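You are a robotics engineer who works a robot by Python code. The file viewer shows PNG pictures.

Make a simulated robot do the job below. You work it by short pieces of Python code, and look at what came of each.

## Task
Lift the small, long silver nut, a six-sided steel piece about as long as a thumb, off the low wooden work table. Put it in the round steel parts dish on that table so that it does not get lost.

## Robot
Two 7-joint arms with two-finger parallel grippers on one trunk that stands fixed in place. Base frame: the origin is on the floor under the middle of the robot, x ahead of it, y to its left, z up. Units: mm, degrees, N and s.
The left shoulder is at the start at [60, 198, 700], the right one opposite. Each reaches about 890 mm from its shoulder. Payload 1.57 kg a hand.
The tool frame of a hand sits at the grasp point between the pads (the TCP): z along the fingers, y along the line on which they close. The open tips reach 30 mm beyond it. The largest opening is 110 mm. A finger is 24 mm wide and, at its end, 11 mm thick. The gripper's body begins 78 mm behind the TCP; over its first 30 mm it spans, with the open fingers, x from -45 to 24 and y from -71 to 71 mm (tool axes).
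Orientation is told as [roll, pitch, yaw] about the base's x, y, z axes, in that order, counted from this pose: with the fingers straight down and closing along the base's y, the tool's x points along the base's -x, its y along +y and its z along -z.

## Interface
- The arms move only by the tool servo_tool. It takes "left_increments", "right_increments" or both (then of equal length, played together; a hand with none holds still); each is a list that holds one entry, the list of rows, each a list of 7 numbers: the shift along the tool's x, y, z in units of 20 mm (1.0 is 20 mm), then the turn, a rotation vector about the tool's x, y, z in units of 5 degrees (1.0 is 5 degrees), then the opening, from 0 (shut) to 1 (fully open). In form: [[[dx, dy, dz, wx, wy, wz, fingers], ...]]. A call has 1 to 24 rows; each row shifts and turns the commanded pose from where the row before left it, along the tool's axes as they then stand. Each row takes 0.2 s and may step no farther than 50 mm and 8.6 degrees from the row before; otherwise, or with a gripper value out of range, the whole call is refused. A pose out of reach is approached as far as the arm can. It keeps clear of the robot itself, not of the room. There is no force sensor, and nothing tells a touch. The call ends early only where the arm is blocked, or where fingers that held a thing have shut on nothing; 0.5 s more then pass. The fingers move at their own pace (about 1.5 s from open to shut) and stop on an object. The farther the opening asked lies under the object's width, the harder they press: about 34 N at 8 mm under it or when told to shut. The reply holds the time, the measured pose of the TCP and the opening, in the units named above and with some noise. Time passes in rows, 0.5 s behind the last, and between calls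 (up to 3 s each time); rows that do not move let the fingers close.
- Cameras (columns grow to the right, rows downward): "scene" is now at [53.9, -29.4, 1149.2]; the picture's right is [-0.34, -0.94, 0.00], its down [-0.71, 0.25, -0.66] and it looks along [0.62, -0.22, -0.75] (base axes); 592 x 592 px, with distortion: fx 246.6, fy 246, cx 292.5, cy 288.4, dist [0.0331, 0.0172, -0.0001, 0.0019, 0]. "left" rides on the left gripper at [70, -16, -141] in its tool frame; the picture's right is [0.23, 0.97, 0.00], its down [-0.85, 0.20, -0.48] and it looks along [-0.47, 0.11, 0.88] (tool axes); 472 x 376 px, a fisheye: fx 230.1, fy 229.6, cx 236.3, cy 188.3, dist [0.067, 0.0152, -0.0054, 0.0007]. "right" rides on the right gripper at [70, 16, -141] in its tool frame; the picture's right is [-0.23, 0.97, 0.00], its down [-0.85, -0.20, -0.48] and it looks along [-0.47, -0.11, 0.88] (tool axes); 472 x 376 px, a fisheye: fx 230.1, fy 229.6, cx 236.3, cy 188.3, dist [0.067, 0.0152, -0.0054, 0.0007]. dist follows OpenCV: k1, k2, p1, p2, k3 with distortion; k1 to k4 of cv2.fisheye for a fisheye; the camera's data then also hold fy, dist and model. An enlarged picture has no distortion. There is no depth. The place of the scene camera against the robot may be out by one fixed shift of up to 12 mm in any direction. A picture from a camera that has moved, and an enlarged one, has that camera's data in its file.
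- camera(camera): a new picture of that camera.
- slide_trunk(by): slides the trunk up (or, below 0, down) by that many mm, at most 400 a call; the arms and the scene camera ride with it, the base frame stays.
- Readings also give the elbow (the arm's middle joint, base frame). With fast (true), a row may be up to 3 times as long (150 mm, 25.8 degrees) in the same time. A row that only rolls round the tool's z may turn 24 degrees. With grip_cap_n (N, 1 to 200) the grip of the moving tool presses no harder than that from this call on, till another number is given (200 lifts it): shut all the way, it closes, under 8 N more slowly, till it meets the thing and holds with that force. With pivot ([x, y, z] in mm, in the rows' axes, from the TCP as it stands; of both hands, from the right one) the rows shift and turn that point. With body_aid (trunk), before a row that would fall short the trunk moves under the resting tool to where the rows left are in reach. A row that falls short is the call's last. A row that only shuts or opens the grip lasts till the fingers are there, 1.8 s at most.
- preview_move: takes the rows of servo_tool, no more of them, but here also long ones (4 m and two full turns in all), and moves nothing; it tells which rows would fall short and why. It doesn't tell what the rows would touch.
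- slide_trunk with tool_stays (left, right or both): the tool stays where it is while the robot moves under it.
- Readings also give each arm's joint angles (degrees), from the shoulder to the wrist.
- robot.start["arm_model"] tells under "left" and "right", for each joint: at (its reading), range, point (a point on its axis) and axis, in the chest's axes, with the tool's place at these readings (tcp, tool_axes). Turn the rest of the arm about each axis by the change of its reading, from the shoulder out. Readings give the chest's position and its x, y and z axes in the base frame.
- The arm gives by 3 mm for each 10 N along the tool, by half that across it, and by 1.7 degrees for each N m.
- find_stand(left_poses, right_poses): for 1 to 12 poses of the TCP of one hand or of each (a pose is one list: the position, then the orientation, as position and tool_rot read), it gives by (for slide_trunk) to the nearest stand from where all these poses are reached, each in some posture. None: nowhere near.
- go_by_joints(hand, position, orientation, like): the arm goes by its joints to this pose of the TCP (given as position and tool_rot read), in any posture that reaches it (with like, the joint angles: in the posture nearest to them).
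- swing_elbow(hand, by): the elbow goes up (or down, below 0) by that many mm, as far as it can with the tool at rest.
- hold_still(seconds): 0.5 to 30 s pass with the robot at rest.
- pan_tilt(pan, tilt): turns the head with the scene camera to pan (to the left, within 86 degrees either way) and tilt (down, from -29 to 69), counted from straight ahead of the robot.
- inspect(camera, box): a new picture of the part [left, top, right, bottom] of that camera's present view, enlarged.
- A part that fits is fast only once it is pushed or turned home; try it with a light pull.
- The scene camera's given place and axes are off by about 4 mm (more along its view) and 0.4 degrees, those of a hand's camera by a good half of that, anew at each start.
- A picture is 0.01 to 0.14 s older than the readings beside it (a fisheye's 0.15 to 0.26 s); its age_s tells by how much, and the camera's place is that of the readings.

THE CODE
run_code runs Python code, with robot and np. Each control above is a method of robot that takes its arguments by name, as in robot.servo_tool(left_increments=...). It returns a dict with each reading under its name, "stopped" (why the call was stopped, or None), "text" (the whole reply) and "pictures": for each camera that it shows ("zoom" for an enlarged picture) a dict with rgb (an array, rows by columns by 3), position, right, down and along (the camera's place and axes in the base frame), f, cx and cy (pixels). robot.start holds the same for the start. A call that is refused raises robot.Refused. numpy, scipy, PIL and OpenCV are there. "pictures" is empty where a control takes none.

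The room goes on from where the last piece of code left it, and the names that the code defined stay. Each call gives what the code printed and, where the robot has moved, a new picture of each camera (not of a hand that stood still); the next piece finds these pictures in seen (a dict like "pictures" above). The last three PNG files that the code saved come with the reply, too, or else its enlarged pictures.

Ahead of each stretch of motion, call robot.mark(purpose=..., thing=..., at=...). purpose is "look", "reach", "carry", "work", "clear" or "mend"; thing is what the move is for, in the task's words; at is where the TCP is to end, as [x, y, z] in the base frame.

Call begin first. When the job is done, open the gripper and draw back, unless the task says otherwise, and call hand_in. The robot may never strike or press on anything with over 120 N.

Request:
begin()

```text
The code runs in /workdir/runs/start0.
time_s: 0.0
left_position: [505.2, 161.8, 518.4]
left_tool_rot: [0.1, 0.1, 0.0]
left_grip_width: 110.1
left_joint angles: [-23.5, 30.3, -19.9, 104.8, -13.3, 49.2, 14.8]
left_elbow: [236.0, 225.6, 956.1]
right_position: [419.1, -194.8, 513.7]
right_tool_rot: [0.1, 0.1, 0.0]
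right_grip_width: 110.2
right_joint angles: [-34.7, 18.1, -33.8, 124.9, -15.3, 41.7, 13.7]
right_elbow: [173.3, -246.0, 982.6]
trunk travel left (down, up): [-148.0, 442.0]
chest position: [0.5, -0.4, 699.3]
chest axes: [[1.0, -0.0002, -0.0017], [0.0002, 1.0, 0.0001], [0.0017, -0.0001, 1.0]]
head pan, tilt: [-19.6, 48.5]
at 0 s; pictures: scene, right, left
```

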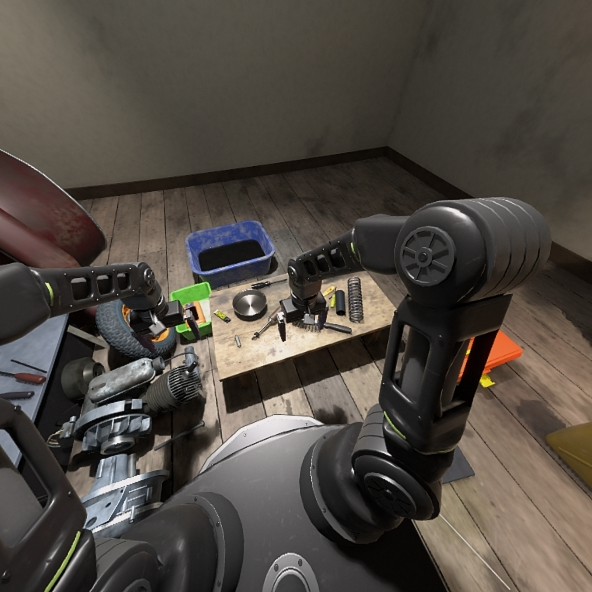

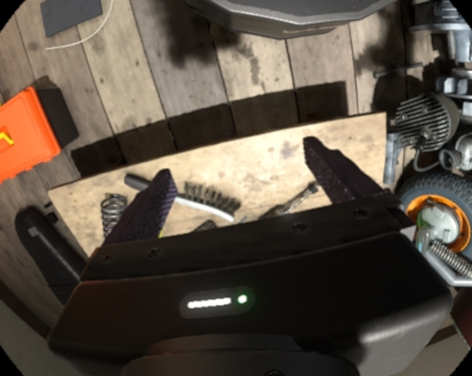

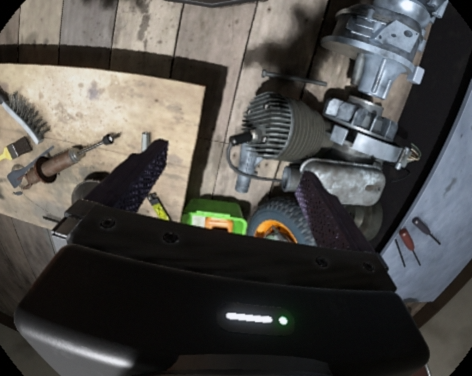

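```python
from PIL import Image
r=robot.inspect(camera="scene",box=[200,260,400,400]); z0=r['pictures']['zoom']
print({k:v for k,v in z0.items() if k!='rgb'}, z0['rgb'].shape)
r=robot.inspect(camera="scene",box=[205,275,295,365]); z1=r['pictures']['zoom']
print({k:v for k,v in z1.items() if k!='rgb'}, z1['rgb'].shape)
r=robot.inspect(camera="left",box=[60,100,200,240]); z2=r['pictures']['zoom']
print({k:v for k,v in z2.items() if k!='rgb'}, z2['rgb'].shape)
print(robot.start.keys()); print(robot.start['arm_model'])
for c in robot.start['pictures']: print(c,{k:v for k,v in robot.start['pictures'][c].items() if k!='rgb'})
```

```text
{'position': array([  53.9,  -29.4, 1149.2]), 'right': array([-3.363e-01, -9.418e-01,  5.000e-04]), 'down': array([-0.7068,  0.2521, -0.661 ]), 'along': array([ 0.6224, -0.2226, -0.7504]), 'f': 734.9, 'cx': 274.7, 'cy': 172.8, 'age_s': 0.1} (592, 592, 3)
{'position': array([  53.9,  -29.4, 1149.2]), 'right': array([-3.363e-01, -9.418e-01,  5.000e-04]), 'down': array([-0.7068,  0.2521, -0.661 ]), 'along': array([ 0.6224, -0.2226, -0.7504]), 'f': 1624.3, 'cx': 575.1, 'cy': 88.1, 'age_s': 0.1} (592, 592, 3)
{'position': array([435.5, 145.7, 659.4]), 'right': array([-2.264e-01,  9.740e-01, -4.000e-04]), 'down': array([0.8561, 0.1992, 0.4771]), 'along': array([ 0.4648,  0.1077, -0.8789]), 'f': 595.9, 'cx': 566.7, 'cy': 297.5, 'age_s': 0.232} (472, 472, 3)
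dict_keys(['stopped', 'text', 'time_s', 'left_position', 'left_tool_rot', 'left_grip_width', 'left_joint angles', 'left_elbow', 'right_position', 'right_tool_rot', 'right_grip_width', 'right_joint angles', 'right_elbow', 'trunk travel left (down, up)', 'chest position', 'chest axes', 'head pan, tilt', 'pictures', 'arm_model'])
{'left': {'at': [-23.46, 30.35, -19.92, 104.77, -13.29, 49.25, 14.85], 'range': [[-129.0, 129.0], [-84.0, 118.0], [-147.0, 147.0], [2.0, 147.0], [-164.0, 164.0], [-81.0, 81.0], [-172.0, 172.0]], 'point': [[59.1, 143.5, -150.2], [58.8, 198.5, 0.3], [101.5, 208.4, 81.7], [232.9, 225.2, 255.6], [335.8, 206.6, 212.4], [503.0, 162.3, 64.1], [503.1, 162.3, -5.9]], 'axis': [[-0.0016, 0.343, 0.9394], [0.3986, 0.8617, -0.314], [-0.4621, -0.1071, -0.8804], [0.1048, 0.9791, -0.1741], [-0.7337, 0.1943, 0.6511], [0.2563, 0.9666, 0.0004], [-0.0023, 0.0002, 1.0]], 'slides': [False, False, False, False, False, False, False], 'tcp': [503.5, 162.3, -178.9], 'tool_axes': [[-1.0, 0.0001, -0.0023], [0.0001, 1.0, -0.0002], [0.0023, -0.0002, -1.0]]}, 'right': {'at': [-34.7, 18.11, -33.83, 124.88, -15.25, 41.67, 13.72], 'range': [[-129.0, 129.0], [-84.0, 118.0], [-147.0, 147.0], [2.0, 147.0], [-164.0, 164.0], [-81.0, 81.0], [-172.0, 172.0]], 'point': [[59.1, -143.4, -150.2], [58.8, -198.4, 0.4], [82.3, -213.1, 88.5], [171.9, -244.6, 285.4], [268.8, -230.8, 228.7], [416.3, -194.9, 58.8], [416.5, -194.9, -11.2]], 'axis': [[0.0016, 0.3428, -0.9394], [-0.5698, 0.7723, 0.2809], [0.2539, -0.1596, 0.954], [-0.0382, 0.9839, 0.1748], [0.6476, 0.1576, -0.7455], [-0.237, 0.9715, -0.0006], [0.0023, 0.0, -1.0]], 'slides': [False, False, False, False, False, False, False], 'tcp': [416.9, -194.9, -184.2], 'tool_axes': [[-1.0, 0.0002, -0.0023], [0.0002, 1.0, 0.0], [0.0023, 0.0, -1.0]]}}
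scene {'position': array([  53.9,  -29.4, 1149.2]), 'right': array([-3.363e-01, -9.418e-01,  5.000e-04]), 'down': array([-0.7068,  0.2521, -0.661 ]), 'along': array([ 0.6224, -0.2226, -0.7504]), 'f': 246.6, 'cx': 292.5, 'cy': 288.4, 'fy': 246.0, 'dist': array([ 0.0331,  0.0172, -0.0001,  0.0019,  0.    ]), 'model': 'radial', 'age_s': 0.1}
right {'position': array([ 348.7, -179.7,  655.5]), 'right': array([ 2.286e-01,  9.736e-01, -1.000e-04]), 'down': array([ 0.8551, -0.2007,  0.478 ]), 'along': array([ 0.4653, -0.1095, -0.8784]), 'f': 230.1, 'cx': 236.3, 'cy': 188.3, 'fy': 229.6, 'dist': array([ 0.067 ,  0.0152, -0.0054,  0.0007]), 'model': 'fisheye', 'age_s': 0.18}
left {'position': array([435.5, 145.7, 659.4]), 'right': array([-2.264e-01,  9.740e-01, -4.000e-04]), 'down': array([0.8561, 0.1992, 0.4771]), 'along': array([ 0.4648,  0.1077, -0.8789]), 'f': 230.1, 'cx': 236.3, 'cy': 188.3, 'fy': 229.6, 'dist': array([ 0.067 ,  0.0152, -0.0054,  0.0007]), 'model': 'fisheye', 'age_s': 0.232}
at 0 s; pictures: 002_zoom.png, 003_zoom.png, 004_zoom.png
```

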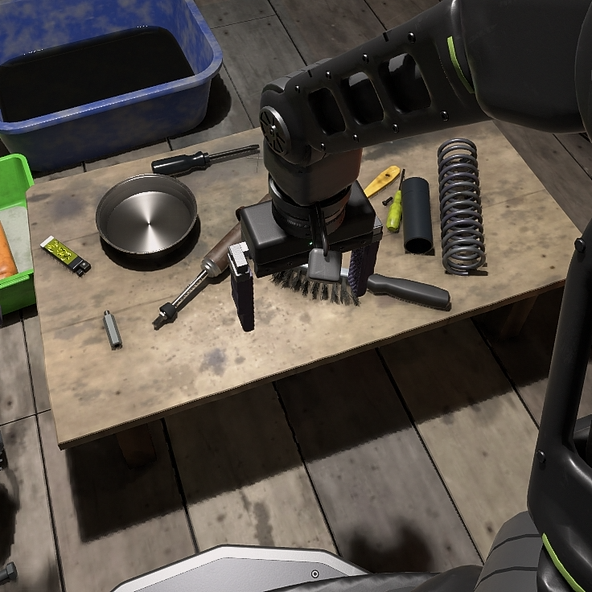

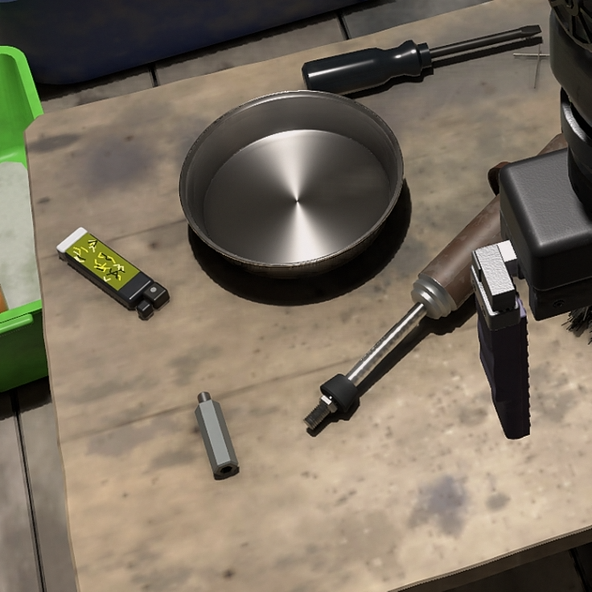

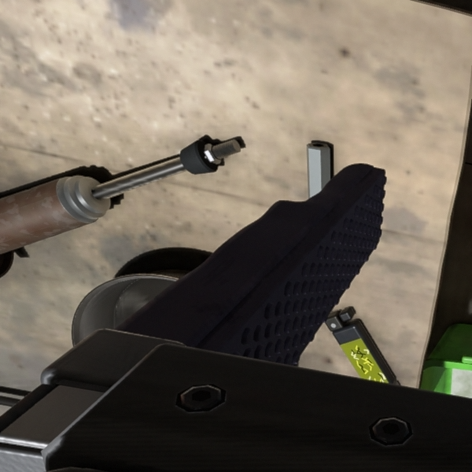

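```python
import cv2
def ray(p,u,v):
    if 'dist' in p:
        K=np.array([[p['f'],0,p['cx']],[0,p['fy'],p['cy']],[0,0,1.]])
        pt=np.array([[[u,v]]],float)
        if p['model']=='fisheye': x,y=cv2.fisheye.undistortPoints(pt,K,np.array(p['dist'])).ravel()
        else: x,y=cv2.undistortPoints(pt,K,np.array(p['dist'])).ravel()
    else: x,y=(u-p['cx'])/p['f'],(v-p['cy'])/p['f']
    d=x*np.array(p['right'])+y*np.array(p['down'])+np.array(p['along'])
    return np.array(p['position'],float),d/np.linalg.norm(d)
def tri(*rays):
    A=np.zeros((3,3));b=np.zeros(3)
    for o,d in rays:
        M=np.eye(3)-np.outer(d,d);A+=M;b+=M@o
    X=np.linalg.solve(A,b)
    return X.round(1),[round(float(np.linalg.norm(np.cross(X-o,d))),1) for o,d in rays]
def onz(r,z):
    o,d=r;return (o+d*(z-o[2])/d[2]).round(1)
def proj(p,X):
    q=np.array(X,float)-p['position'];c=np.array([q@p['right'],q@p['down'],q@p['along']])
    if 'dist' in p:
        K=np.array([[p['f'],0,p['cx']],[0,p['fy'],p['cy']],[0,0,1.]])
        if p['model']=='fisheye': return cv2.fisheye.projectPoints(c.reshape(1,1,3),np.zeros(3),np.zeros(3),K,np.array(p['dist']))[0].ravel()
        return cv2.projectPoints(c.reshape(1,1,3),np.zeros(3),np.zeros(3),K,np.array(p['dist']))[0].ravel()
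    return np.array([p['cx']+p['f']*c[0]/c[2],p['cy']+p['f']*c[1]/c[2]])
print('nut end',tri(ray(z1,226,466),ray(z2,318,146)))
print('strut tip',tri(ray(z1,310,424),ray(z2,240,146)))
print('rubber',tri(ray(z1,341,392),ray(z2,199,157)))
print('lighter',tri(ray(z1,154,290),ray(z2,346,326)))
S=robot.start['pictures']
print('corner',tri(ray(z0,59,443),ray(S['left'],205,86),ray(S['right'],386,112)))
za=robot.inspect(camera="scene",box=[222,326,252,356])['pictures']['zoom']
zb=robot.inspect(camera="left",box=[120,115,180,175])['pictures']['zoom']
zc=robot.inspect(camera="right",box=[280,100,400,220])['pictures']['zoom']
```

```text
nut end (array([569.9,   8.4, 267.9]), [0.7, 0.7])
strut tip (array([585.1, -45.7, 259.7]), [1.2, 1.2])
rubber (array([596.2, -69. , 266.9]), [1.2, 1.2])
lighter (array([721.8,  28.1, 249.3]), [3.2, 3.2])
corner (array([471.6,  99.7, 240.6]), [6.0, 2.3, 4.0])
at 0 s; pictures: 005_zoom.png, 006_zoom.png, 007_zoom.png
```

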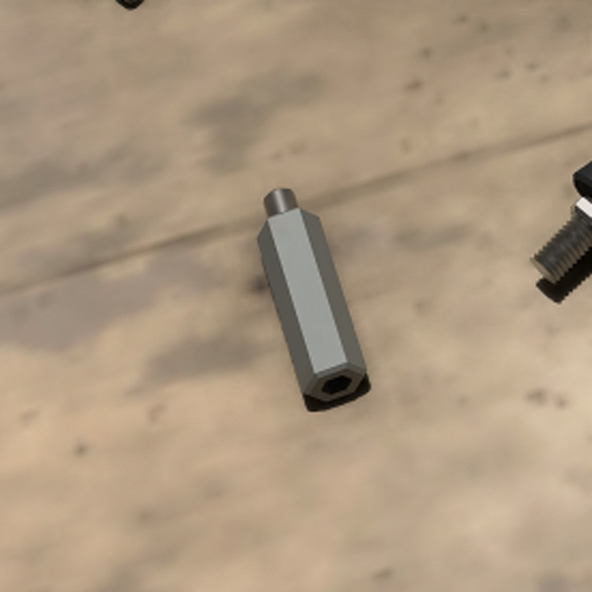

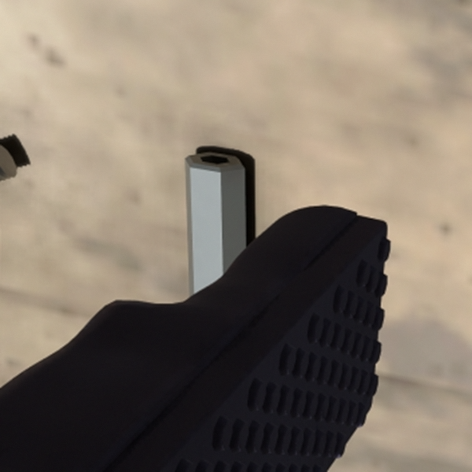

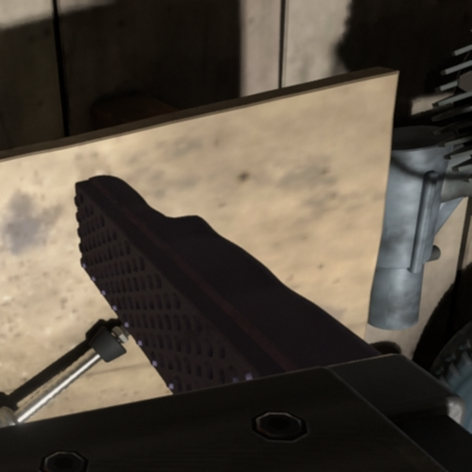

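```python
print('spot',tri(ray(zc,243,177),ray(z2,345,52)))
print('rubber',tri(ray(zc,108,343),ray(z2,199,157)))
print('nut end',tri(ray(za,336,384),ray(zb,214,159)))
zd=robot.inspect(camera="left",box=[100,50,220,170])['pictures']['zoom']
ze=robot.inspect(camera="scene",box=[210,310,290,390])['pictures']['zoom']
zf=robot.inspect(camera="scene",box=[225,280,275,330])['pictures']['zoom']
```

```text
spot (array([511.9,  14. , 238.2]), [0.5, 0.5])
rubber (array([599.6, -75.7, 252.2]), [1.2, 1.2])
nut end (array([568.7,   8.5, 267.3]), [0.0, 0.0])
at 0 s; pictures: 008_zoom.png, 009_zoom.png, 010_zoom.png
```

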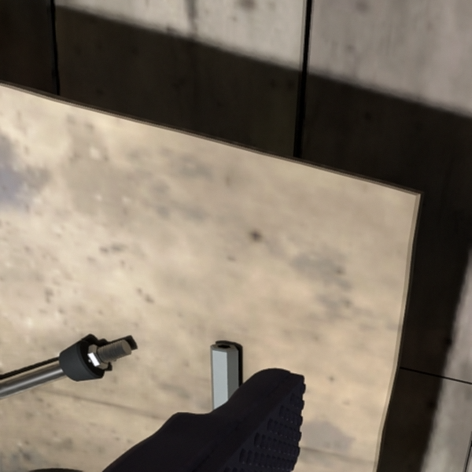

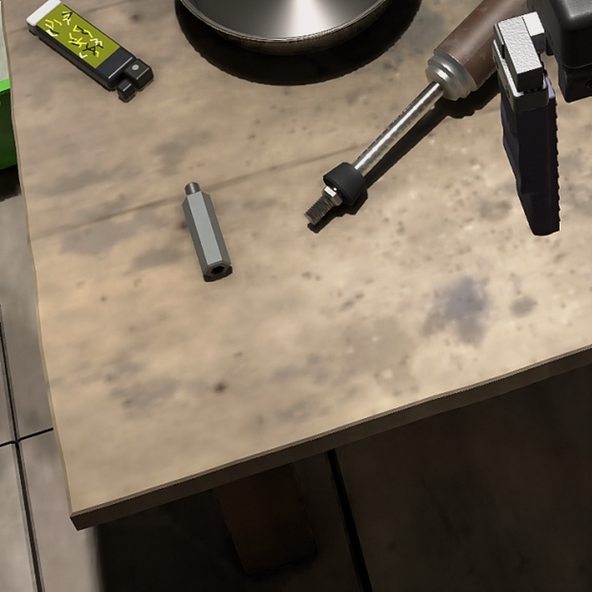

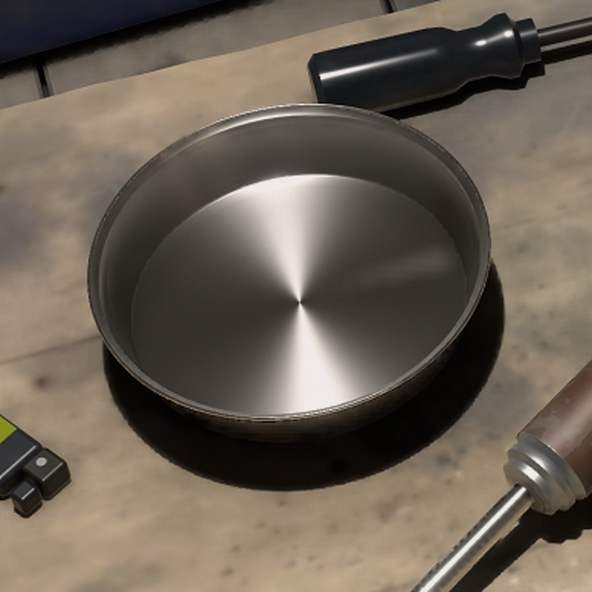

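```python
sp,e=tri(ray(zc,243.5,177),ray(zd,255.5,236));print('spot',sp,e)
co,e=tri(ray(zc,398,72),ray(zd,421,194));print('corner',co,e)
print('scene spot',onz(ray(ze,220,387),sp[2]),'corner',onz(ray(ze,71,516),co[2]))
print('3:',tri(ray(zd,255.5,236),ray(ze,220,387)),tri(ray(zc,243.5,177),ray(ze,220,387)))
for zt in (238,243):
    print(zt,'nut end L',onz(ray(zb,214,159),zt+8),'S',onz(ray(za,336,384),zt+8))
    a=onz(ray(za,331,367),zt+16);b=onz(ray(za,284,213),zt+16);print('top face',a,b,np.linalg.norm(a-b),np.degrees(np.arctan2(*(b-a)[[1,0]])))
    a=onz(ray(zb,205,169),zt+16);b=onz(ray(zb,208,280),zt+16);print('top face L',a,b,np.degrees(np.arctan2(*(b-a)[[1,0]])))
    print('stub',onz(ray(za,278,192),zt+12))
    print('width',np.linalg.norm(onz(ray(za,302,391),zt+8)-onz(ray(za,367,373),zt+8)))
    print('dish c',onz(ray(zf,300,302),zt+2))
    rim=[(88,285),(105,345),(170,402),(280,422),(380,398),(460,326),(491,245),(470,175),(400,120),(310,103),(200,127),(125,188)]
    for h in (20,30,35,40,45):
        P=np.array([onz(ray(zf,*q),zt+h)[:2] for q in rim]);s=np.linalg.lstsq(np.c_[2*P,np.ones(len(P))],(P**2).sum(1),rcond=None)[0]
        print(h,s[:2].round(1),np.sqrt(s[2]+s[:2]@s[:2]).round(1))
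print(robot.find_stand(left_poses=[[603,2,268,0,0,0],[730,-75,275,0,0,0]])['text'])
print(robot.find_stand(right_poses=[[603,2,268,0,0,0],[730,-75,275,0,0,0]])['text'])
```

```text
spot [512.   13.9 238.9] [0.8, 0.8]
corner [471.4  98.5 235.4] [0.3, 0.3]
scene spot [517.5  22.1 238.9] corner [476.8 106.7 235.4]
3: (array([508.4,  20.5, 258.4]), [1.0, 1.0]) (array([520.2,  21.9, 225.7]), [3.7, 3.7])
238 nut end L [576.   1. 246.] S [581.1   9.4 246. ]
top face [581.3   9.3 254. ] [627.3  11.7 254. ] 46.062566146492536 2.986636990475165
top face L [576.5   1.5 254. ] [607.6   3.2 254. ] 3.128809848832135
stub [636.3  12.2 250. ]
width 15.90785969261736
dish c [774.  -79.9 240. ]
20 [783.4 -80.5] 78.4
30 [775.2 -80. ] 77.5
35 [771.1 -79.7] 77.1
40 [767.  -79.4] 76.6
45 [762.9 -79.1] 76.2
243 nut end L [574.3   2.7 251. ] S [578.2   9.2 251. ]
top face [578.4   9.1 259. ] [624.   11.5 259. ] 45.6631142170571 3.012787504183339
top face L [574.8   3.3 259. ] [605.5   5.  259. ] 3.1694935189456874
stub [633.   11.9 255. ]
width 15.807909412695912
dish c [770.  -79.6 245. ]
20 [779.3 -80.2] 77.9
30 [771.1 -79.7] 77.1
35 [767.  -79.4] 76.6
40 [762.9 -79.1] 76.2
45 [758.9 -78.8] 75.8
by: None
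by: None
at 0 s; pictures: scene
```

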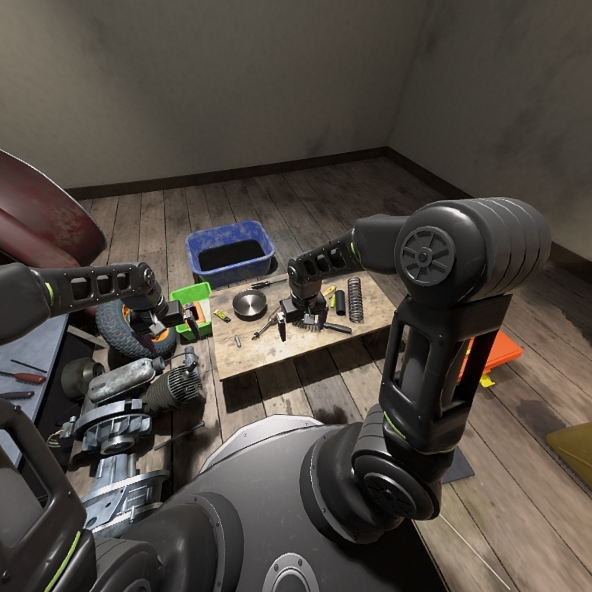

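```python
for p in (0,-10,-15,-20,-25,-30,-35):
    a=robot.find_stand(right_poses=[[592,2,270,0,p,3]])['by']
    b=robot.find_stand(right_poses=[[752,-88,273,0,p,3],[752,-88,335,0,p,3]])['by']
    print(p,a,b)
zg=robot.inspect(camera="right",box=[90,120,390,300])['pictures']['zoom']
zh=robot.inspect(camera="scene",box=[140,285,210,355])['pictures']['zoom']
```

```text
0 -100.0 None
-10 -100.0 None
-15 -100.0 None
-20 -100.0 None
-25 0.0 -100.0
-30 0.0 -100.0
-35 0.0 -100.0
at 0 s; pictures: scene, 028_zoom.png, 029_zoom.png
```

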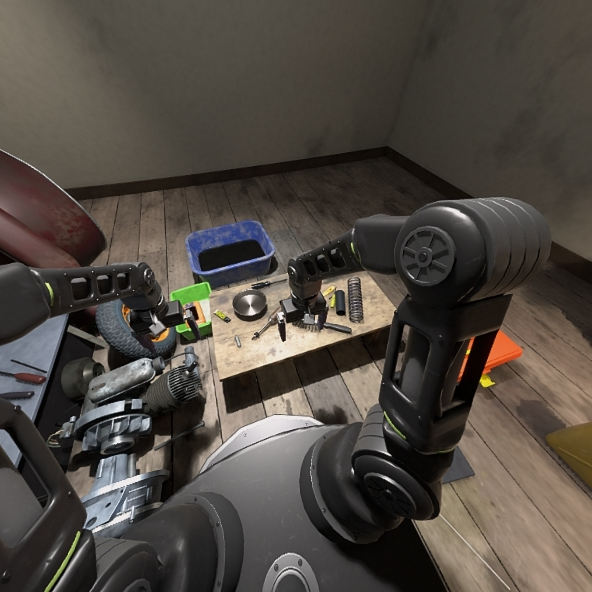

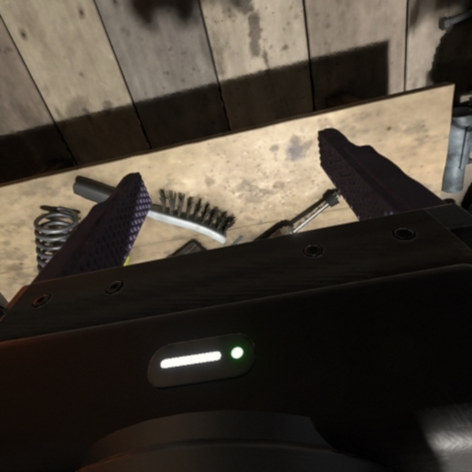

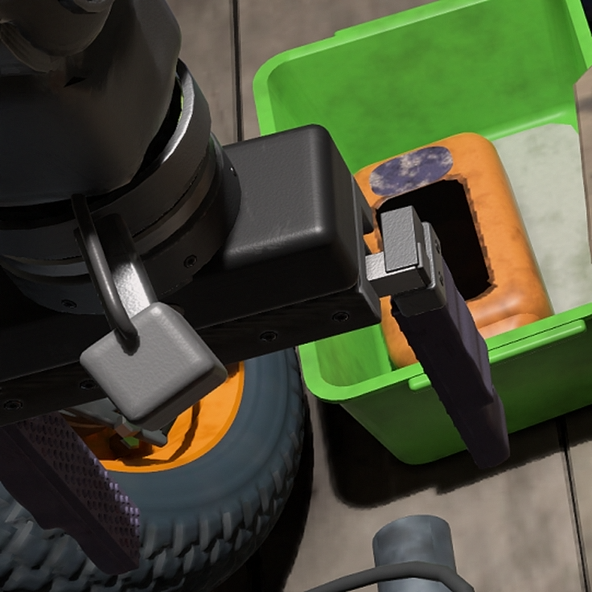

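```python
from scipy.spatial.transform import Rotation as Rot, Slerp
R0=np.diag([-1.,1,-1])
def Rof(rpy): return Rot.from_euler('xyz',rpy,degrees=True).as_matrix()@R0
def toolpt(p,u,v,pos,rpy,y):
    o,d=ray(p,u,v);R=Rof(rpy);o=R.T@(o-pos);d=R.T@d
    return (o+d*(y-o[1])/d[1]).round(1)
st=robot.start
for q in [(386,222),(389,250),(378,330),(378,395),(340,470),(300,320),(200,440)]:
    print('L',q,toolpt(zb,*q,np.array(st['left_position']),st['left_tool_rot'],-55))
for q in [(78,182),(75,205),(80,235),(81,265),(120,325),(175,395),(150,270),(240,375)]:
    print('R',q,toolpt(zc,*q,np.array(st['right_position']),st['right_tool_rot'],55))
for p in (-22,-24,-25,-27):
  for yaw in (3,9):
    print(p,yaw,robot.find_stand(right_poses=[[590,2,270,0,p,3],[755,-88,273,0,p,yaw],[755,-88,335,0,p,yaw]])['by'])
zi=robot.inspect(camera="right",box=[100,155,190,245])['pictures']['zoom']
zj=robot.inspect(camera="scene",box=[272,305,312,345])['pictures']['zoom']
```

```text
L (386, 222) [ 11.2 -55.   22.9]
L (389, 250) [  7.1 -55.   25.4]
L (378, 330) [ -1.9 -55.   23.6]
L (378, 395) [-11.3 -55.   26.4]
L (340, 470) [-14.3 -55.   12. ]
L (300, 320) [ 10.5 -55.   -6.3]
L (200, 440) [  9.4 -55.  -30.8]
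R (78, 182) [11.8 55.  28.9]
R (75, 205) [ 4.1 55.  34.3]
R (80, 235) [-3.3 55.  31.9]
R (81, 265) [-12.7  55.   33.9]
R (120, 325) [-14.   55.    1.3]
R (175, 395) [-11.8  55.  -31.3]
R (150, 270) [  9.3  55.  -20.6]
R (240, 375) [  8.3  55.  -56.4]
-22 3 None
-22 9 None
-24 3 -100.0
-24 9 -100.0
-25 3 -100.0
-25 9 -100.0
-27 3 -100.0
-27 9 -100.0
at 0 s; pictures: scene, 039_zoom.png, 040_zoom.png
```

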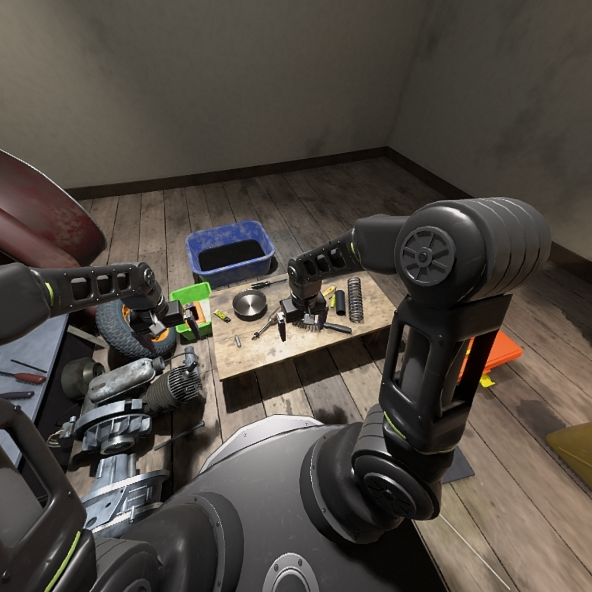

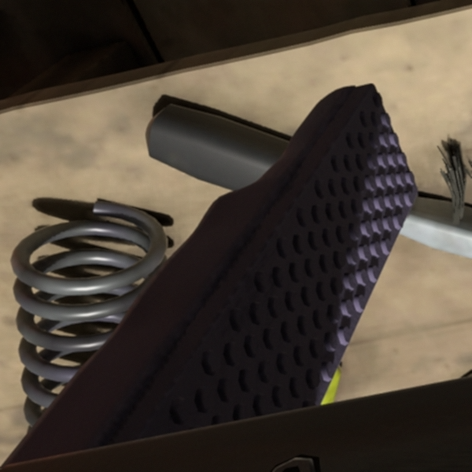

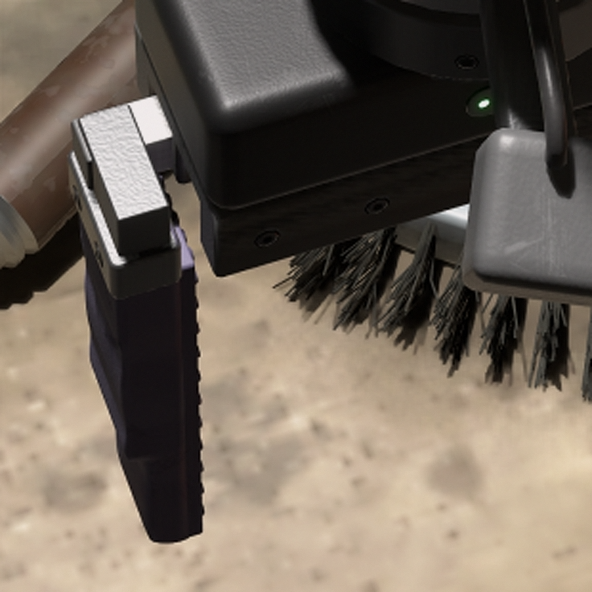

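```python
from scipy.interpolate import CubicSpline
def mkrows(p0,Ra,poses,grips):
    rows=[];p=np.array(p0,float);R=Ra
    for (q,Rq),g in zip(poses,grips):
        d=R.T@(np.array(q)-p)/20;w=Rot.from_matrix(R.T@Rq).as_rotvec(degrees=True)/5
        rows.append([*map(float,d),*map(float,w),float(g)]);p=np.array(q,float);R=Rq
    return rows
def bez(P,t):
    P=[np.array(x,float) for x in P]
    while len(P)>1:P=[a*(1-t)+b*t for a,b in zip(P,P[1:])]
    return P[0]
def path(r,ctrl,rpy,n,g0,g1):
    p0=np.array(r['right_position']);Ra=Rof(r['right_tool_rot'])
    sl=Slerp([0,1],Rot.from_matrix([Ra,Rof(rpy)]))
    ts=np.arange(1,n+1)/n;s=ts*ts*(3-2*ts)
    poses=[(bez([p0]+ctrl,t),sl(t).as_matrix()) for t in s]
    return mkrows(p0,Ra,poses,[g0+(g1-g0)*t for t in s]),poses
pre=[582,2,315]
robot.mark(purpose="reach",thing="small long silver nut",at=pre)
r=robot.slide_trunk(by=-100,tool_stays="left");print(r['text'])
rows,poses=path(r,[[560,-10,390],pre],[0,-15,3],13,1,40/110)
pv=robot.preview_move(right_increments=[rows]);print(pv['text'])
print(np.round(rows,2))
```

```text
time_s: 2.2
left_position: [505.0, 162.5, 519.4]
left_tool_rot: [0.1, 0.1, 0.0]
left_grip_width: 110.1
left_joint angles: [-27.5, 22.0, -19.6, 98.4, -14.0, 64.7, 15.4]
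left_elbow: [198.0, 237.3, 875.9]
right_position: [419.9, -195.3, 414.7]
right_tool_rot: [0.1, 0.1, 0.0]
right_grip_width: 110.2
right_joint angles: [-34.8, 18.0, -33.9, 124.7, -15.2, 41.9, 13.6]
right_elbow: [172.8, -244.2, 883.4]
trunk travel left (down, up): [-48.0, 542.0]
chest position: [0.3, -0.2, 599.4]
chest axes: [[1.0, 0.0, -0.0016], [0.0, 1.0, 0.0001], [0.0016, -0.0001, 1.0]]
head pan, tilt: [-19.6, 48.5]
every row is in reach
[[-0.23  0.31  0.04 -0.   -0.05 -0.01  0.99]
 [-0.63  0.84  0.13 -0.   -0.14 -0.03  0.96]
 [-0.92  1.2   0.23 -0.   -0.22 -0.04  0.91]
 [-1.07  1.39  0.35 -0.01 -0.27 -0.05  0.86]
 [-1.11  1.42  0.47 -0.01 -0.31 -0.06  0.79]
 [-1.04  1.31  0.59 -0.01 -0.34 -0.07  0.72]
 [-0.89  1.11  0.68 -0.01 -0.35 -0.07  0.65]
 [-0.69  0.86  0.73 -0.01 -0.34 -0.07  0.57]
 [-0.47  0.61  0.73 -0.01 -0.31 -0.06  0.51]
 [-0.28  0.37  0.67 -0.01 -0.27 -0.05  0.45]
 [-0.13  0.2   0.54 -0.   -0.22 -0.04  0.4 ]
 [-0.04  0.08  0.36 -0.   -0.14 -0.03  0.37]
 [-0.01  0.02  0.13 -0.   -0.05 -0.01  0.36]]
at 2 s; pictures: scene, right
```

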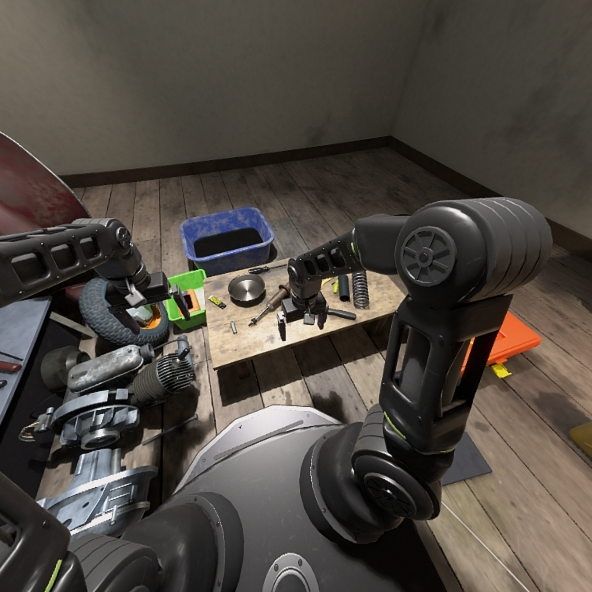

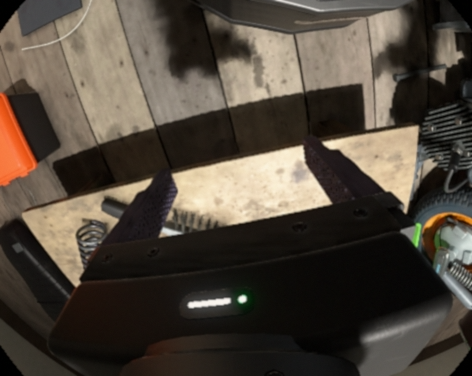

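```python
r=robot.servo_tool(right_increments=[rows]);print(r['text'])
pc=robot.camera(camera="right")['pictures']['right']
u,v=proj(pc,[599,2,245]);print(u,v)
zk=robot.inspect(camera="right",box=[int(u-50),int(v-50),int(u+50),int(v+50)])['pictures']['zoom']
u,v=proj(pc,sp);print(u,v)
zl=robot.inspect(camera="right",box=[int(u-40),max(0,int(v-40)),int(u+40),max(0,int(v-40))+80])['pictures']['zoom']
zm=robot.inspect(camera="left",box=[100,50,220,170])['pictures']['zoom']
```

```text
time_s: 5.7
left_position: [505.4, 162.3, 519.1]
left_tool_rot: [0.1, 0.1, 0.0]
left_grip_width: 110.1
left_joint angles: [-27.5, 22.0, -19.6, 98.5, -14.0, 64.6, 15.4]
left_elbow: [196.3, 238.9, 875.2]
right_position: [580.6, 2.2, 313.6]
right_tool_rot: [0.0, -14.9, 3.1]
right_grip_width: 41.4
right_joint angles: [-38.1, 58.3, -23.7, 91.5, -7.7, 27.0, 27.0]
right_elbow: [289.8, -93.1, 780.1]
right joints allow a turn about the tool's z of: [190.0, -240.0]
trunk travel left (down, up): [-48.0, 542.0]
chest position: [0.6, 0.1, 599.4]
chest axes: [[1.0, 0.0, -0.0019], [0.0, 1.0, -0.0006], [0.0019, 0.0006, 1.0]]
head pan, tilt: [-19.6, 48.5]
234.00203320268352 148.3387443113417
229.52965101394176 53.34817144607274
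at 6 s; pictures: scene, right, 047_zoom.png, 048_zoom.png, 049_zoom.png
```

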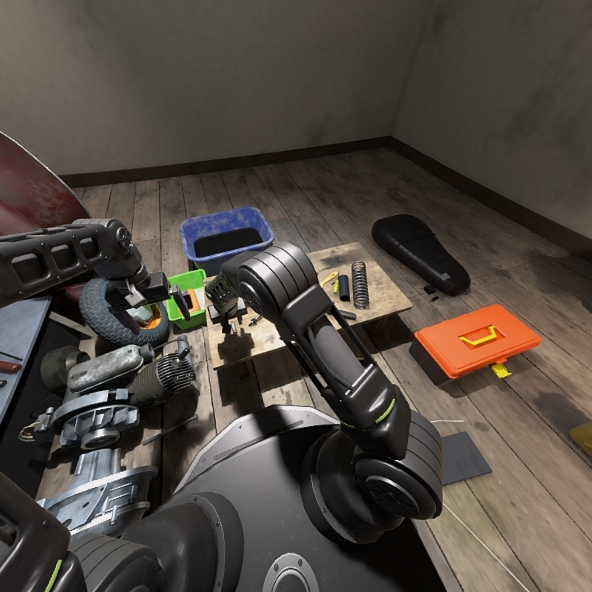

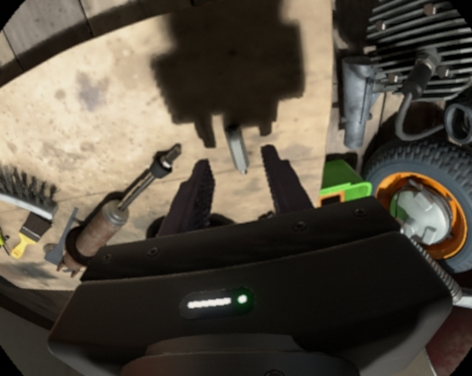

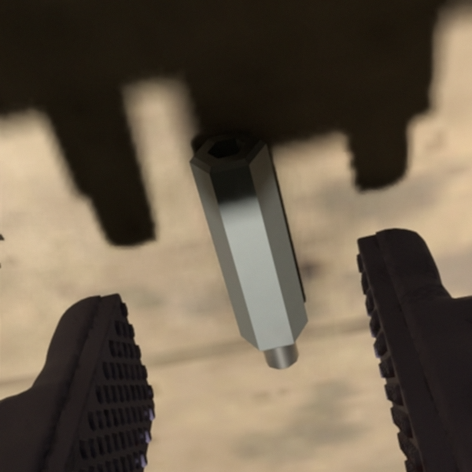

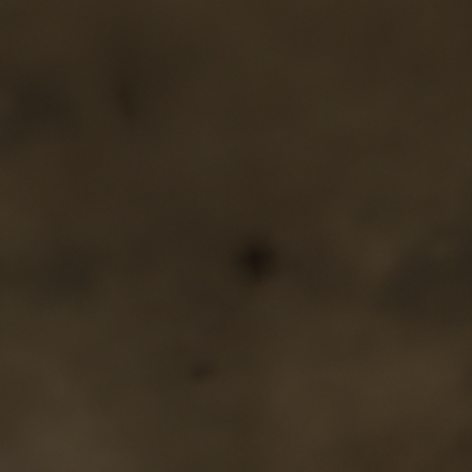

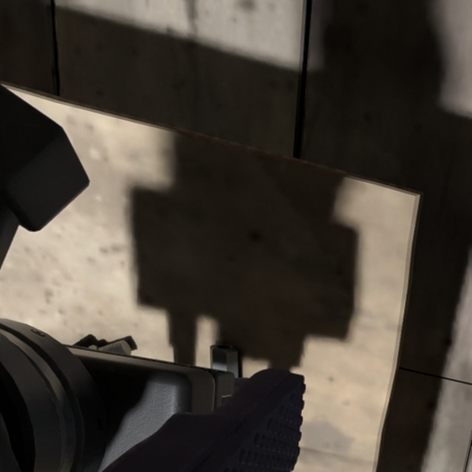

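```python
print('spot RR',tri(ray(zc,243.5,177),ray(zl,256,260)))
print('spot RL',tri(ray(zd,255.5,236),ray(zl,256,260)))
print('nut RL',tri(ray(zb,214,159),ray(zk,226,149)))
print('nut RS',tri(ray(za,336,384),ray(zk,226,149)))
for zt in (234,238,242):
    a=onz(ray(zk,229,170),zt+14);b=onz(ray(zk,276,347),zt+14);print(zt,a,b,(a+b)/2,np.linalg.norm(a-b),np.degrees(np.arctan2(*(b-a)[[1,0]])),'w',np.linalg.norm(onz(ray(zk,190,163),zt+7)-onz(ray(zk,266,146),zt+7)))
P=np.array(r['right_position']);R=Rof(r['right_tool_rot'])
for y in (-20.7,20.7):
    for x,z in ((12,30),(-12,30),(12,0),(-12,0)):print((x,y,z),proj(zk,P+R@[x,y,z]).round())
zn=robot.inspect(camera="right",box=[60,60,200,200])['pictures']['zoom']
zo=robot.inspect(camera="scene",box=[205,295,270,360])['pictures']['zoom']
zp=robot.inspect(camera="right",box=[170,120,310,260])['pictures']['zoom']
for y in (-20.7,20.7):
    for x,z in ((12,30),(-12,30)):print('S',(x,y,z),proj(zo,P+R@[x,y,z]).round())
```

```text
spot RR (array([513. ,  16.3, 234. ]), [0.1, 0.1])
spot RL (array([510.8,  16.2, 247.1]), [0.4, 0.4])
nut RL (array([573. ,   3.8, 252.3]), [1.0, 1.0])
nut RS (array([541.1,   7. , 312.9]), [1.0, 1.0])
234 [578.9   3.8 248. ] [625.5   6.4 248. ] [602.2   5.1 248. ] 46.67247582890801 3.1934492732832958 w 15.911316727411345
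238 [576.7   4.  252. ] [622.3   6.5 252. ] [599.5    5.25 252.  ] 45.668479282761226 3.138074427380633 w 15.615697230671454
242 [574.5   4.2 256. ] [619.    6.7 256. ] [596.75   5.45 256.  ] 44.5701693961331 3.21548399174821 w 15.311760186209812
(12, -20.7, 30) [111. 282.]
(-12, -20.7, 30) [148. 400.]
(12, -20.7, 0) [ 88. 352.]
(-12, -20.7, 0) [133. 484.]
(12, 20.7, 30) [342. 230.]
(-12, 20.7, 30) [366. 354.]
(12, 20.7, 0) [359. 294.]
(-12, 20.7, 0) [386. 433.]
S (12, -20.7, 30) [330. 288.]
S (-12, -20.7, 30) [313. 235.]
S (12, 20.7, 30) [228. 323.]
S (-12, 20.7, 30) [211. 268.]
at 6 s; pictures: 051_zoom.png, 052_zoom.png, 053_zoom.png
```

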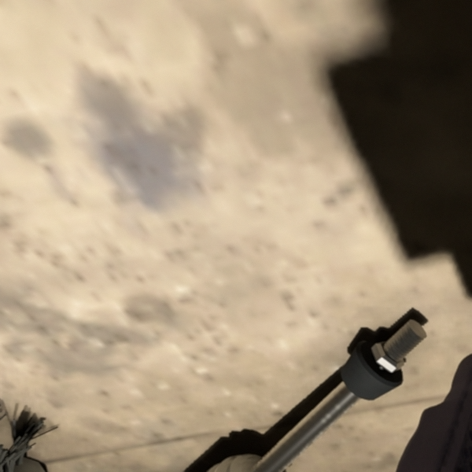

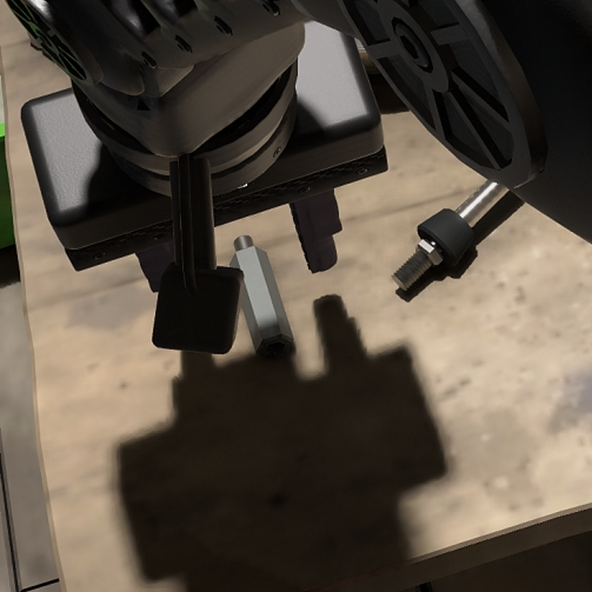

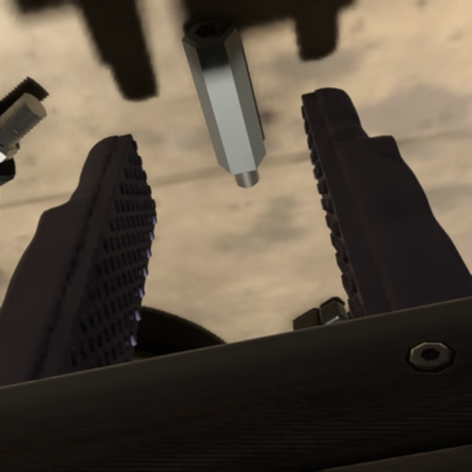

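```python
from scipy.optimize import least_squares
obs={
'spot':[('R',zc,243.5,177),('L',zd,255.5,236),('S',ze,220,387),('R',zl,256,260),('S',zo,278,501)],
'corner':[('R',zc,398,72),('L',zd,421,194),('S',ze,71,516)],
'blob':[('R',zn,27,137),('S',ze,524,306),('R',zg,275,158)],
'hole':[('S',za,336,384),('L',zb,214,159),('R',zk,226,149),('S',zo,277,347)],
'tn':[('S',za,331,367),('L',zb,205,169),('R',zk,229,170)],
'tf':[('S',za,284,213),('R',zk,276,347)],
}
hz={'spot':0,'corner':-1,'blob':0,'hole':7,'tn':14,'tf':14}
P0=np.array(st['right_position']);Rs=Rof(st['right_tool_rot'])
fo=[('R',zk,119,294,P,R,-20.7),('R',zk,357,237,P,R,20.7),('S',zo,311,272,P,R,-20.7),('R',zc,78,182,P0,Rs,55),('R',zi,372,85,P0,Rs,-55),('S',zj,202,531,P0,Rs,55)]
ci={'R':0,'L':6,'S':12};names=list(obs)
def pr(x,c,p,X):
    e=x[ci[c]:ci[c]+6];q=X-p['position'];cc=np.array([q@p['right'],q@p['down'],q@p['along']])
    cc=Rot.from_rotvec(e[3:],degrees=True).apply(cc-e[:3]);return cc[:2]/cc[2]
def res(x):
    o=[]
    for i,n in enumerate(names):
        X=np.r_[x[22+2*i:24+2*i],x[18]+hz[n]]
        for c,p,u,v in obs[n]:o+=list((pr(x,c,p,X)-[(u-p['cx'])/p['f'],(v-p['cy'])/p['f']])/(0.0012 if c=='S' else 0.0025))
    for c,p,u,v,PP,RR,y in fo:
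        X=PP+RR@[12+x[19],y+np.sign(y)*x[20],29+x[21]]
        o+=list((pr(x,c,p,X)-[(u-p['cx'])/p['f'],(v-p['cy'])/p['f']])/(0.0015 if c=='S' else 0.003))
    o+=list(x[:18]/np.array([1.5]*3+[.2]*3+[1.5]*3+[.2]*3+[6]*3+[.3]*3))+list(x[19:22]/1.5)
    return np.array(o)
x0=np.r_[np.zeros(18),237,0,0,0,np.concatenate([onz(ray(*obs[n][0][1:]),237+hz[n])[:2] for n in names])]
s=least_squares(res,x0);x=s.x;sd=np.sqrt(np.diag(np.linalg.inv(s.jac.T@s.jac)))
print(s.cost,x[:18].round(2),'zt',x[18],sd[18],x[19:22]);print(dict(zip(names,x[22:].reshape(-1,2).round(1))));print(s.fun.round(1))
def cray(c,p,u,v):
    e=x[ci[c]:ci[c]+6];M=np.c_[p['right'],p['down'],p['along']]
    d=M@Rot.from_rotvec(e[3:],degrees=True).inv().apply([(u-p['cx'])/p['f'],(v-p['cy'])/p['f'],1]);return p['position']+M@e[:3],d/np.linalg.norm(d)
print('dish',onz(cray('S',zf,300,302),x[18]+2))
```

```text
77.50541683842896 [-1.56  0.86  1.75 -0.64 -0.26  0.07  1.18 -0.8   0.02 -0.11 -0.21  0.03
  3.03  3.66  4.26  0.05 -0.12  0.3 ] zt 236.61410346249014 1.7256284457693642 [-0.25272622  0.24764738  0.37098556]
{'spot': array([511.3,  15.6]), 'corner': array([468.9, 100. ]), 'blob': array([ 504.4, -147.2]), 'hole': array([575.1,   3.2]), 'tn': array([576. ,   3.4]), 'tf': array([621.2,   6.2])}
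[ 0.1  3.2  0.3  0.1  0.4  0.2  0.1 -1.1  0.2 -0.4  0.9  1.9 -0.5 -1.1
 -0.1  0.8  0.   2.8 -0.8 -0.9 -1.  -9.1  0.3 -0.2  0.4  0.4 -0.3 -0.2
 -0.4  0.1  0.1 -0.2  0.4  0.4 -0.2 -0.2 -0.   0.1 -0.   0.1 -1.9 -1.2
 -2.4  0.2  0.8  0.8  2.4  1.4  1.8 -0.2 -0.3 -0.1 -1.   0.6  1.2 -3.2
 -1.3  0.3  0.8 -0.5  0.  -0.5 -1.   0.2  0.5  0.6  0.7  0.2 -0.4  1.
 -0.2  0.2  0.2]
dish [766.3 -84.7 238.6]
at 6 s; pictures: none, as the robot has not moved
```

```python
obs['blob']=obs['blob'][:2]
s=least_squares(res,x0);x=s.x;sd=np.sqrt(np.diag(np.linalg.inv(s.jac.T@s.jac)))
print(s.cost,x[:18].round(2),'zt',x[18],sd[18],x[19:22]);print(dict(zip(names,x[22:].reshape(-1,2).round(1))));print(s.fun.round(1))
print('dish',onz(cray('S',zf,300,302),x[18]+2))
```

```text
15.28304840166457 [-1.17  0.01 -0.34 -0.07 -0.15 -0.11  1.1  -0.29  0.53 -0.02 -0.19 -0.02
  2.02  2.77  3.89  0.11 -0.22  0.1 ] zt 236.277342897086 2.0090717602760777 [-0.66345518  0.556133   -0.22942761]
{'spot': array([512. ,  15.9]), 'corner': array([471.1, 100.2]), 'blob': array([ 502.9, -147.4]), 'hole': array([576.2,   3.2]), 'tn': array([577.1,   3.4]), 'tf': array([623.,   6.])}
[-0.  -0.   0.4 -0.4  0.4  0.4  0.1  0.3  0.1 -0.   0.6 -0.  -0.6 -0.1
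 -0.1 -0.1 -0.1  0.1 -0.1  0.2  0.2 -0.3  0.3  0.2 -0.3 -0.1 -0.5  0.2
  0.  -0.3  0.4  0.2 -0.2 -0.2 -0.2 -0.4 -0.1 -0.2 -2.1 -1.1 -2.2  0.
  0.8  0.9  2.1  1.1  2.2 -0.1 -0.5 -0.4 -0.8  0.  -0.2 -0.4 -0.7 -0.5
  0.7 -0.2  0.4 -0.1 -0.9 -0.1  0.3  0.5  0.6  0.4 -0.7  0.3 -0.4  0.4
 -0.2]
dish [766.9 -85.5 238.3]
at 6 s; pictures: none, as the robot has not moved
```

```python
g=[593.5,4.3,271]
robot.mark(purpose="reach",thing="small long silver nut",at=g)
rows,_=path(r,[g],[0,-15,3.2],5,40/110,40/110)
r=robot.servo_tool(right_increments=[rows]);print(r['text'])
zq=robot.inspect(camera="right",box=[185,120,295,230])['pictures']['zoom']
zr=robot.inspect(camera="scene",box=[210,305,260,355])['pictures']['zoom']
```

```text
time_s: 7.0
left_position: [505.4, 162.3, 519.0]
left_tool_rot: [0.1, 0.1, 0.0]
left_grip_width: 110.1
left_joint angles: [-27.5, 21.9, -19.6, 98.5, -14.0, 64.6, 15.5]
left_elbow: [196.3, 238.9, 875.2]
right_position: [594.5, 4.4, 273.0]
right_tool_rot: [-0.3, -15.2, 3.2]
right_grip_width: 41.4
right_joint angles: [-35.4, 65.1, -23.0, 86.6, -7.4, 24.6, 27.0]
right_elbow: [307.0, -82.4, 746.4]
right joints allow a turn about the tool's z of: [190.0, -240.0]
trunk travel left (down, up): [-48.0, 542.0]
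chest position: [0.6, 0.1, 599.4]
chest axes: [[1.0, 0.0, -0.0021], [0.0, 1.0, -0.0006], [0.0021, 0.0006, 1.0]]
head pan, tilt: [-19.6, 48.5]
at 7 s; pictures: scene, right, 055_zoom.png, 056_zoom.png
```

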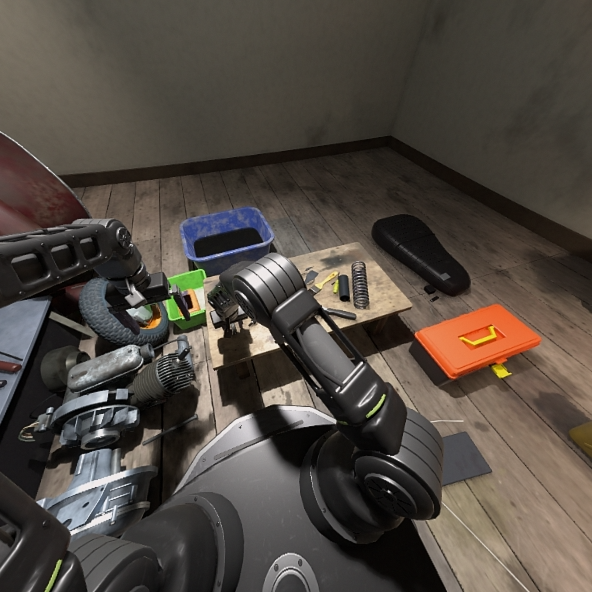

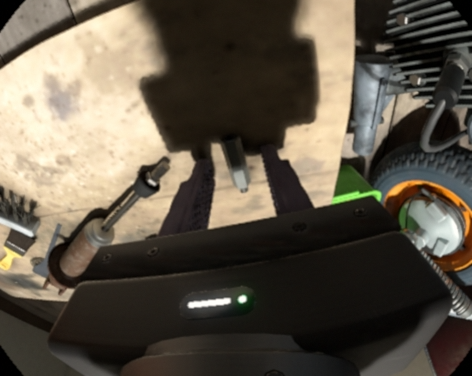

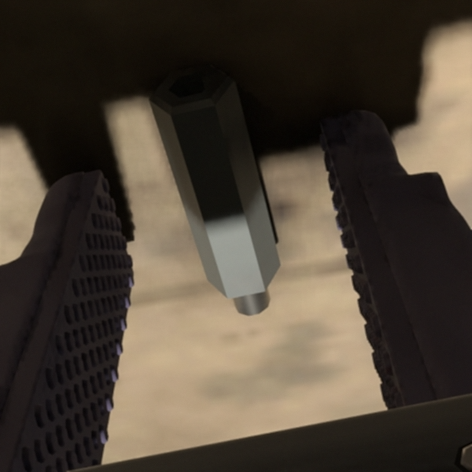

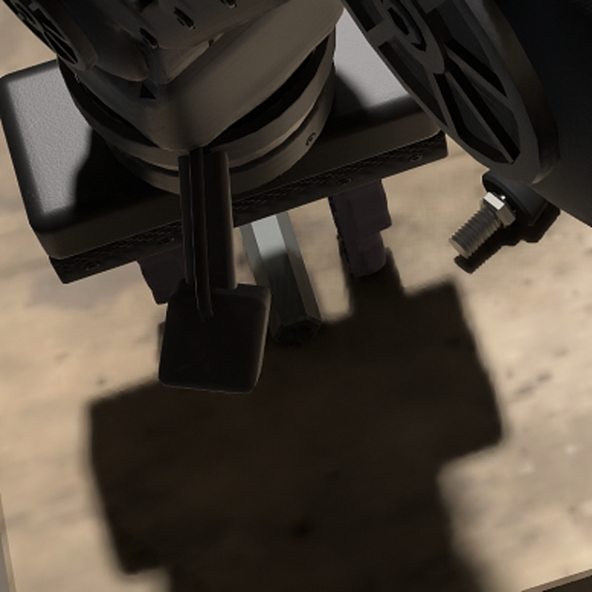

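```python
P2=np.array(r['right_position']);R2=Rof(r['right_tool_rot'])
c1=P+R@[-11.5,-21,29];c2=P2+R2@[-11.5,-21,29];print(c1,c2)
for zt in (232,234,236,238,240,242):
    s1=onz(cray('R',zk,157,238),zt);s2=onz(cray('R',zq,134,238),zt)
    print(zt,((s1-c1)/(c1[2]-zt)).round(3),((s2-c2)/(c2[2]-zt)).round(3))
print(tri(cray('R',zk,276,347),cray('R',zq,245,295)),tri(cray('R',zk,226,149),cray('R',zq,188,87)))
```

```text
[600.2786567  -17.76501701 288.53212082] [614.32383977 -15.67626214 248.13618945]
232 [ 0.009  0.022 -1.   ] [ 0.253 -0.088 -1.   ]
234 [-0.014  0.027 -1.   ] [ 0.175 -0.072 -1.   ]
236 [-0.038  0.034 -1.   ] [ 0.072 -0.051 -1.   ]
238 [-0.063  0.041 -1.   ] [-0.071 -0.022 -1.   ]
240 [-0.092  0.049 -1.   ] [-0.286  0.022 -1.   ]
242 [-0.122  0.057 -1.   ] [-0.656  0.094 -1.   ]
(array([621.6,   5.7, 252.1]), [0.4, 0.4]) (array([566.3,   4. , 262. ]), [0.3, 0.3])
at 7 s; pictures: none, as the robot has not moved
```

```python
robot.mark(purpose="reach",thing="small long silver nut",at=[594.5,4.4,271.5])
d=R2.T@np.array([0,0,-1.6])/20
r=robot.servo_tool(right_increments=[[[*map(float,d),0,0,0,0.25],[0,0,0,0,0,0,0]]],grip_cap_n=20);print(r['text'])
zs=robot.inspect(camera="right",box=[185,120,295,230])['pictures']['zoom']
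```

```text
time_s: 8.7
left_position: [505.4, 162.3, 519.1]
left_tool_rot: [0.1, 0.1, 0.0]
left_grip_width: 110.1
left_joint angles: [-27.5, 22.0, -19.6, 98.5, -14.0, 64.6, 15.4]
left_elbow: [193.5, 234.4, 873.3]
right_position: [595.0, 4.8, 272.7]
right_tool_rot: [0.0, -15.2, 3.3]
right_grip_width: 14.7
right_joint angles: [-34.9, 65.0, -22.6, 86.5, -7.4, 24.5, 26.6]
right_elbow: [305.4, -87.9, 747.7]
right joints allow a turn about the tool's z of: [190.0, -240.0]
trunk travel left (down, up): [-48.0, 542.0]
chest position: [0.4, 0.1, 599.4]
chest axes: [[1.0, 0.0, -0.0017], [0.0, 1.0, -0.0006], [0.0017, 0.0006, 1.0]]
head pan, tilt: [-19.6, 48.5]
at 9 s; pictures: scene, right, 059_zoom.png
```

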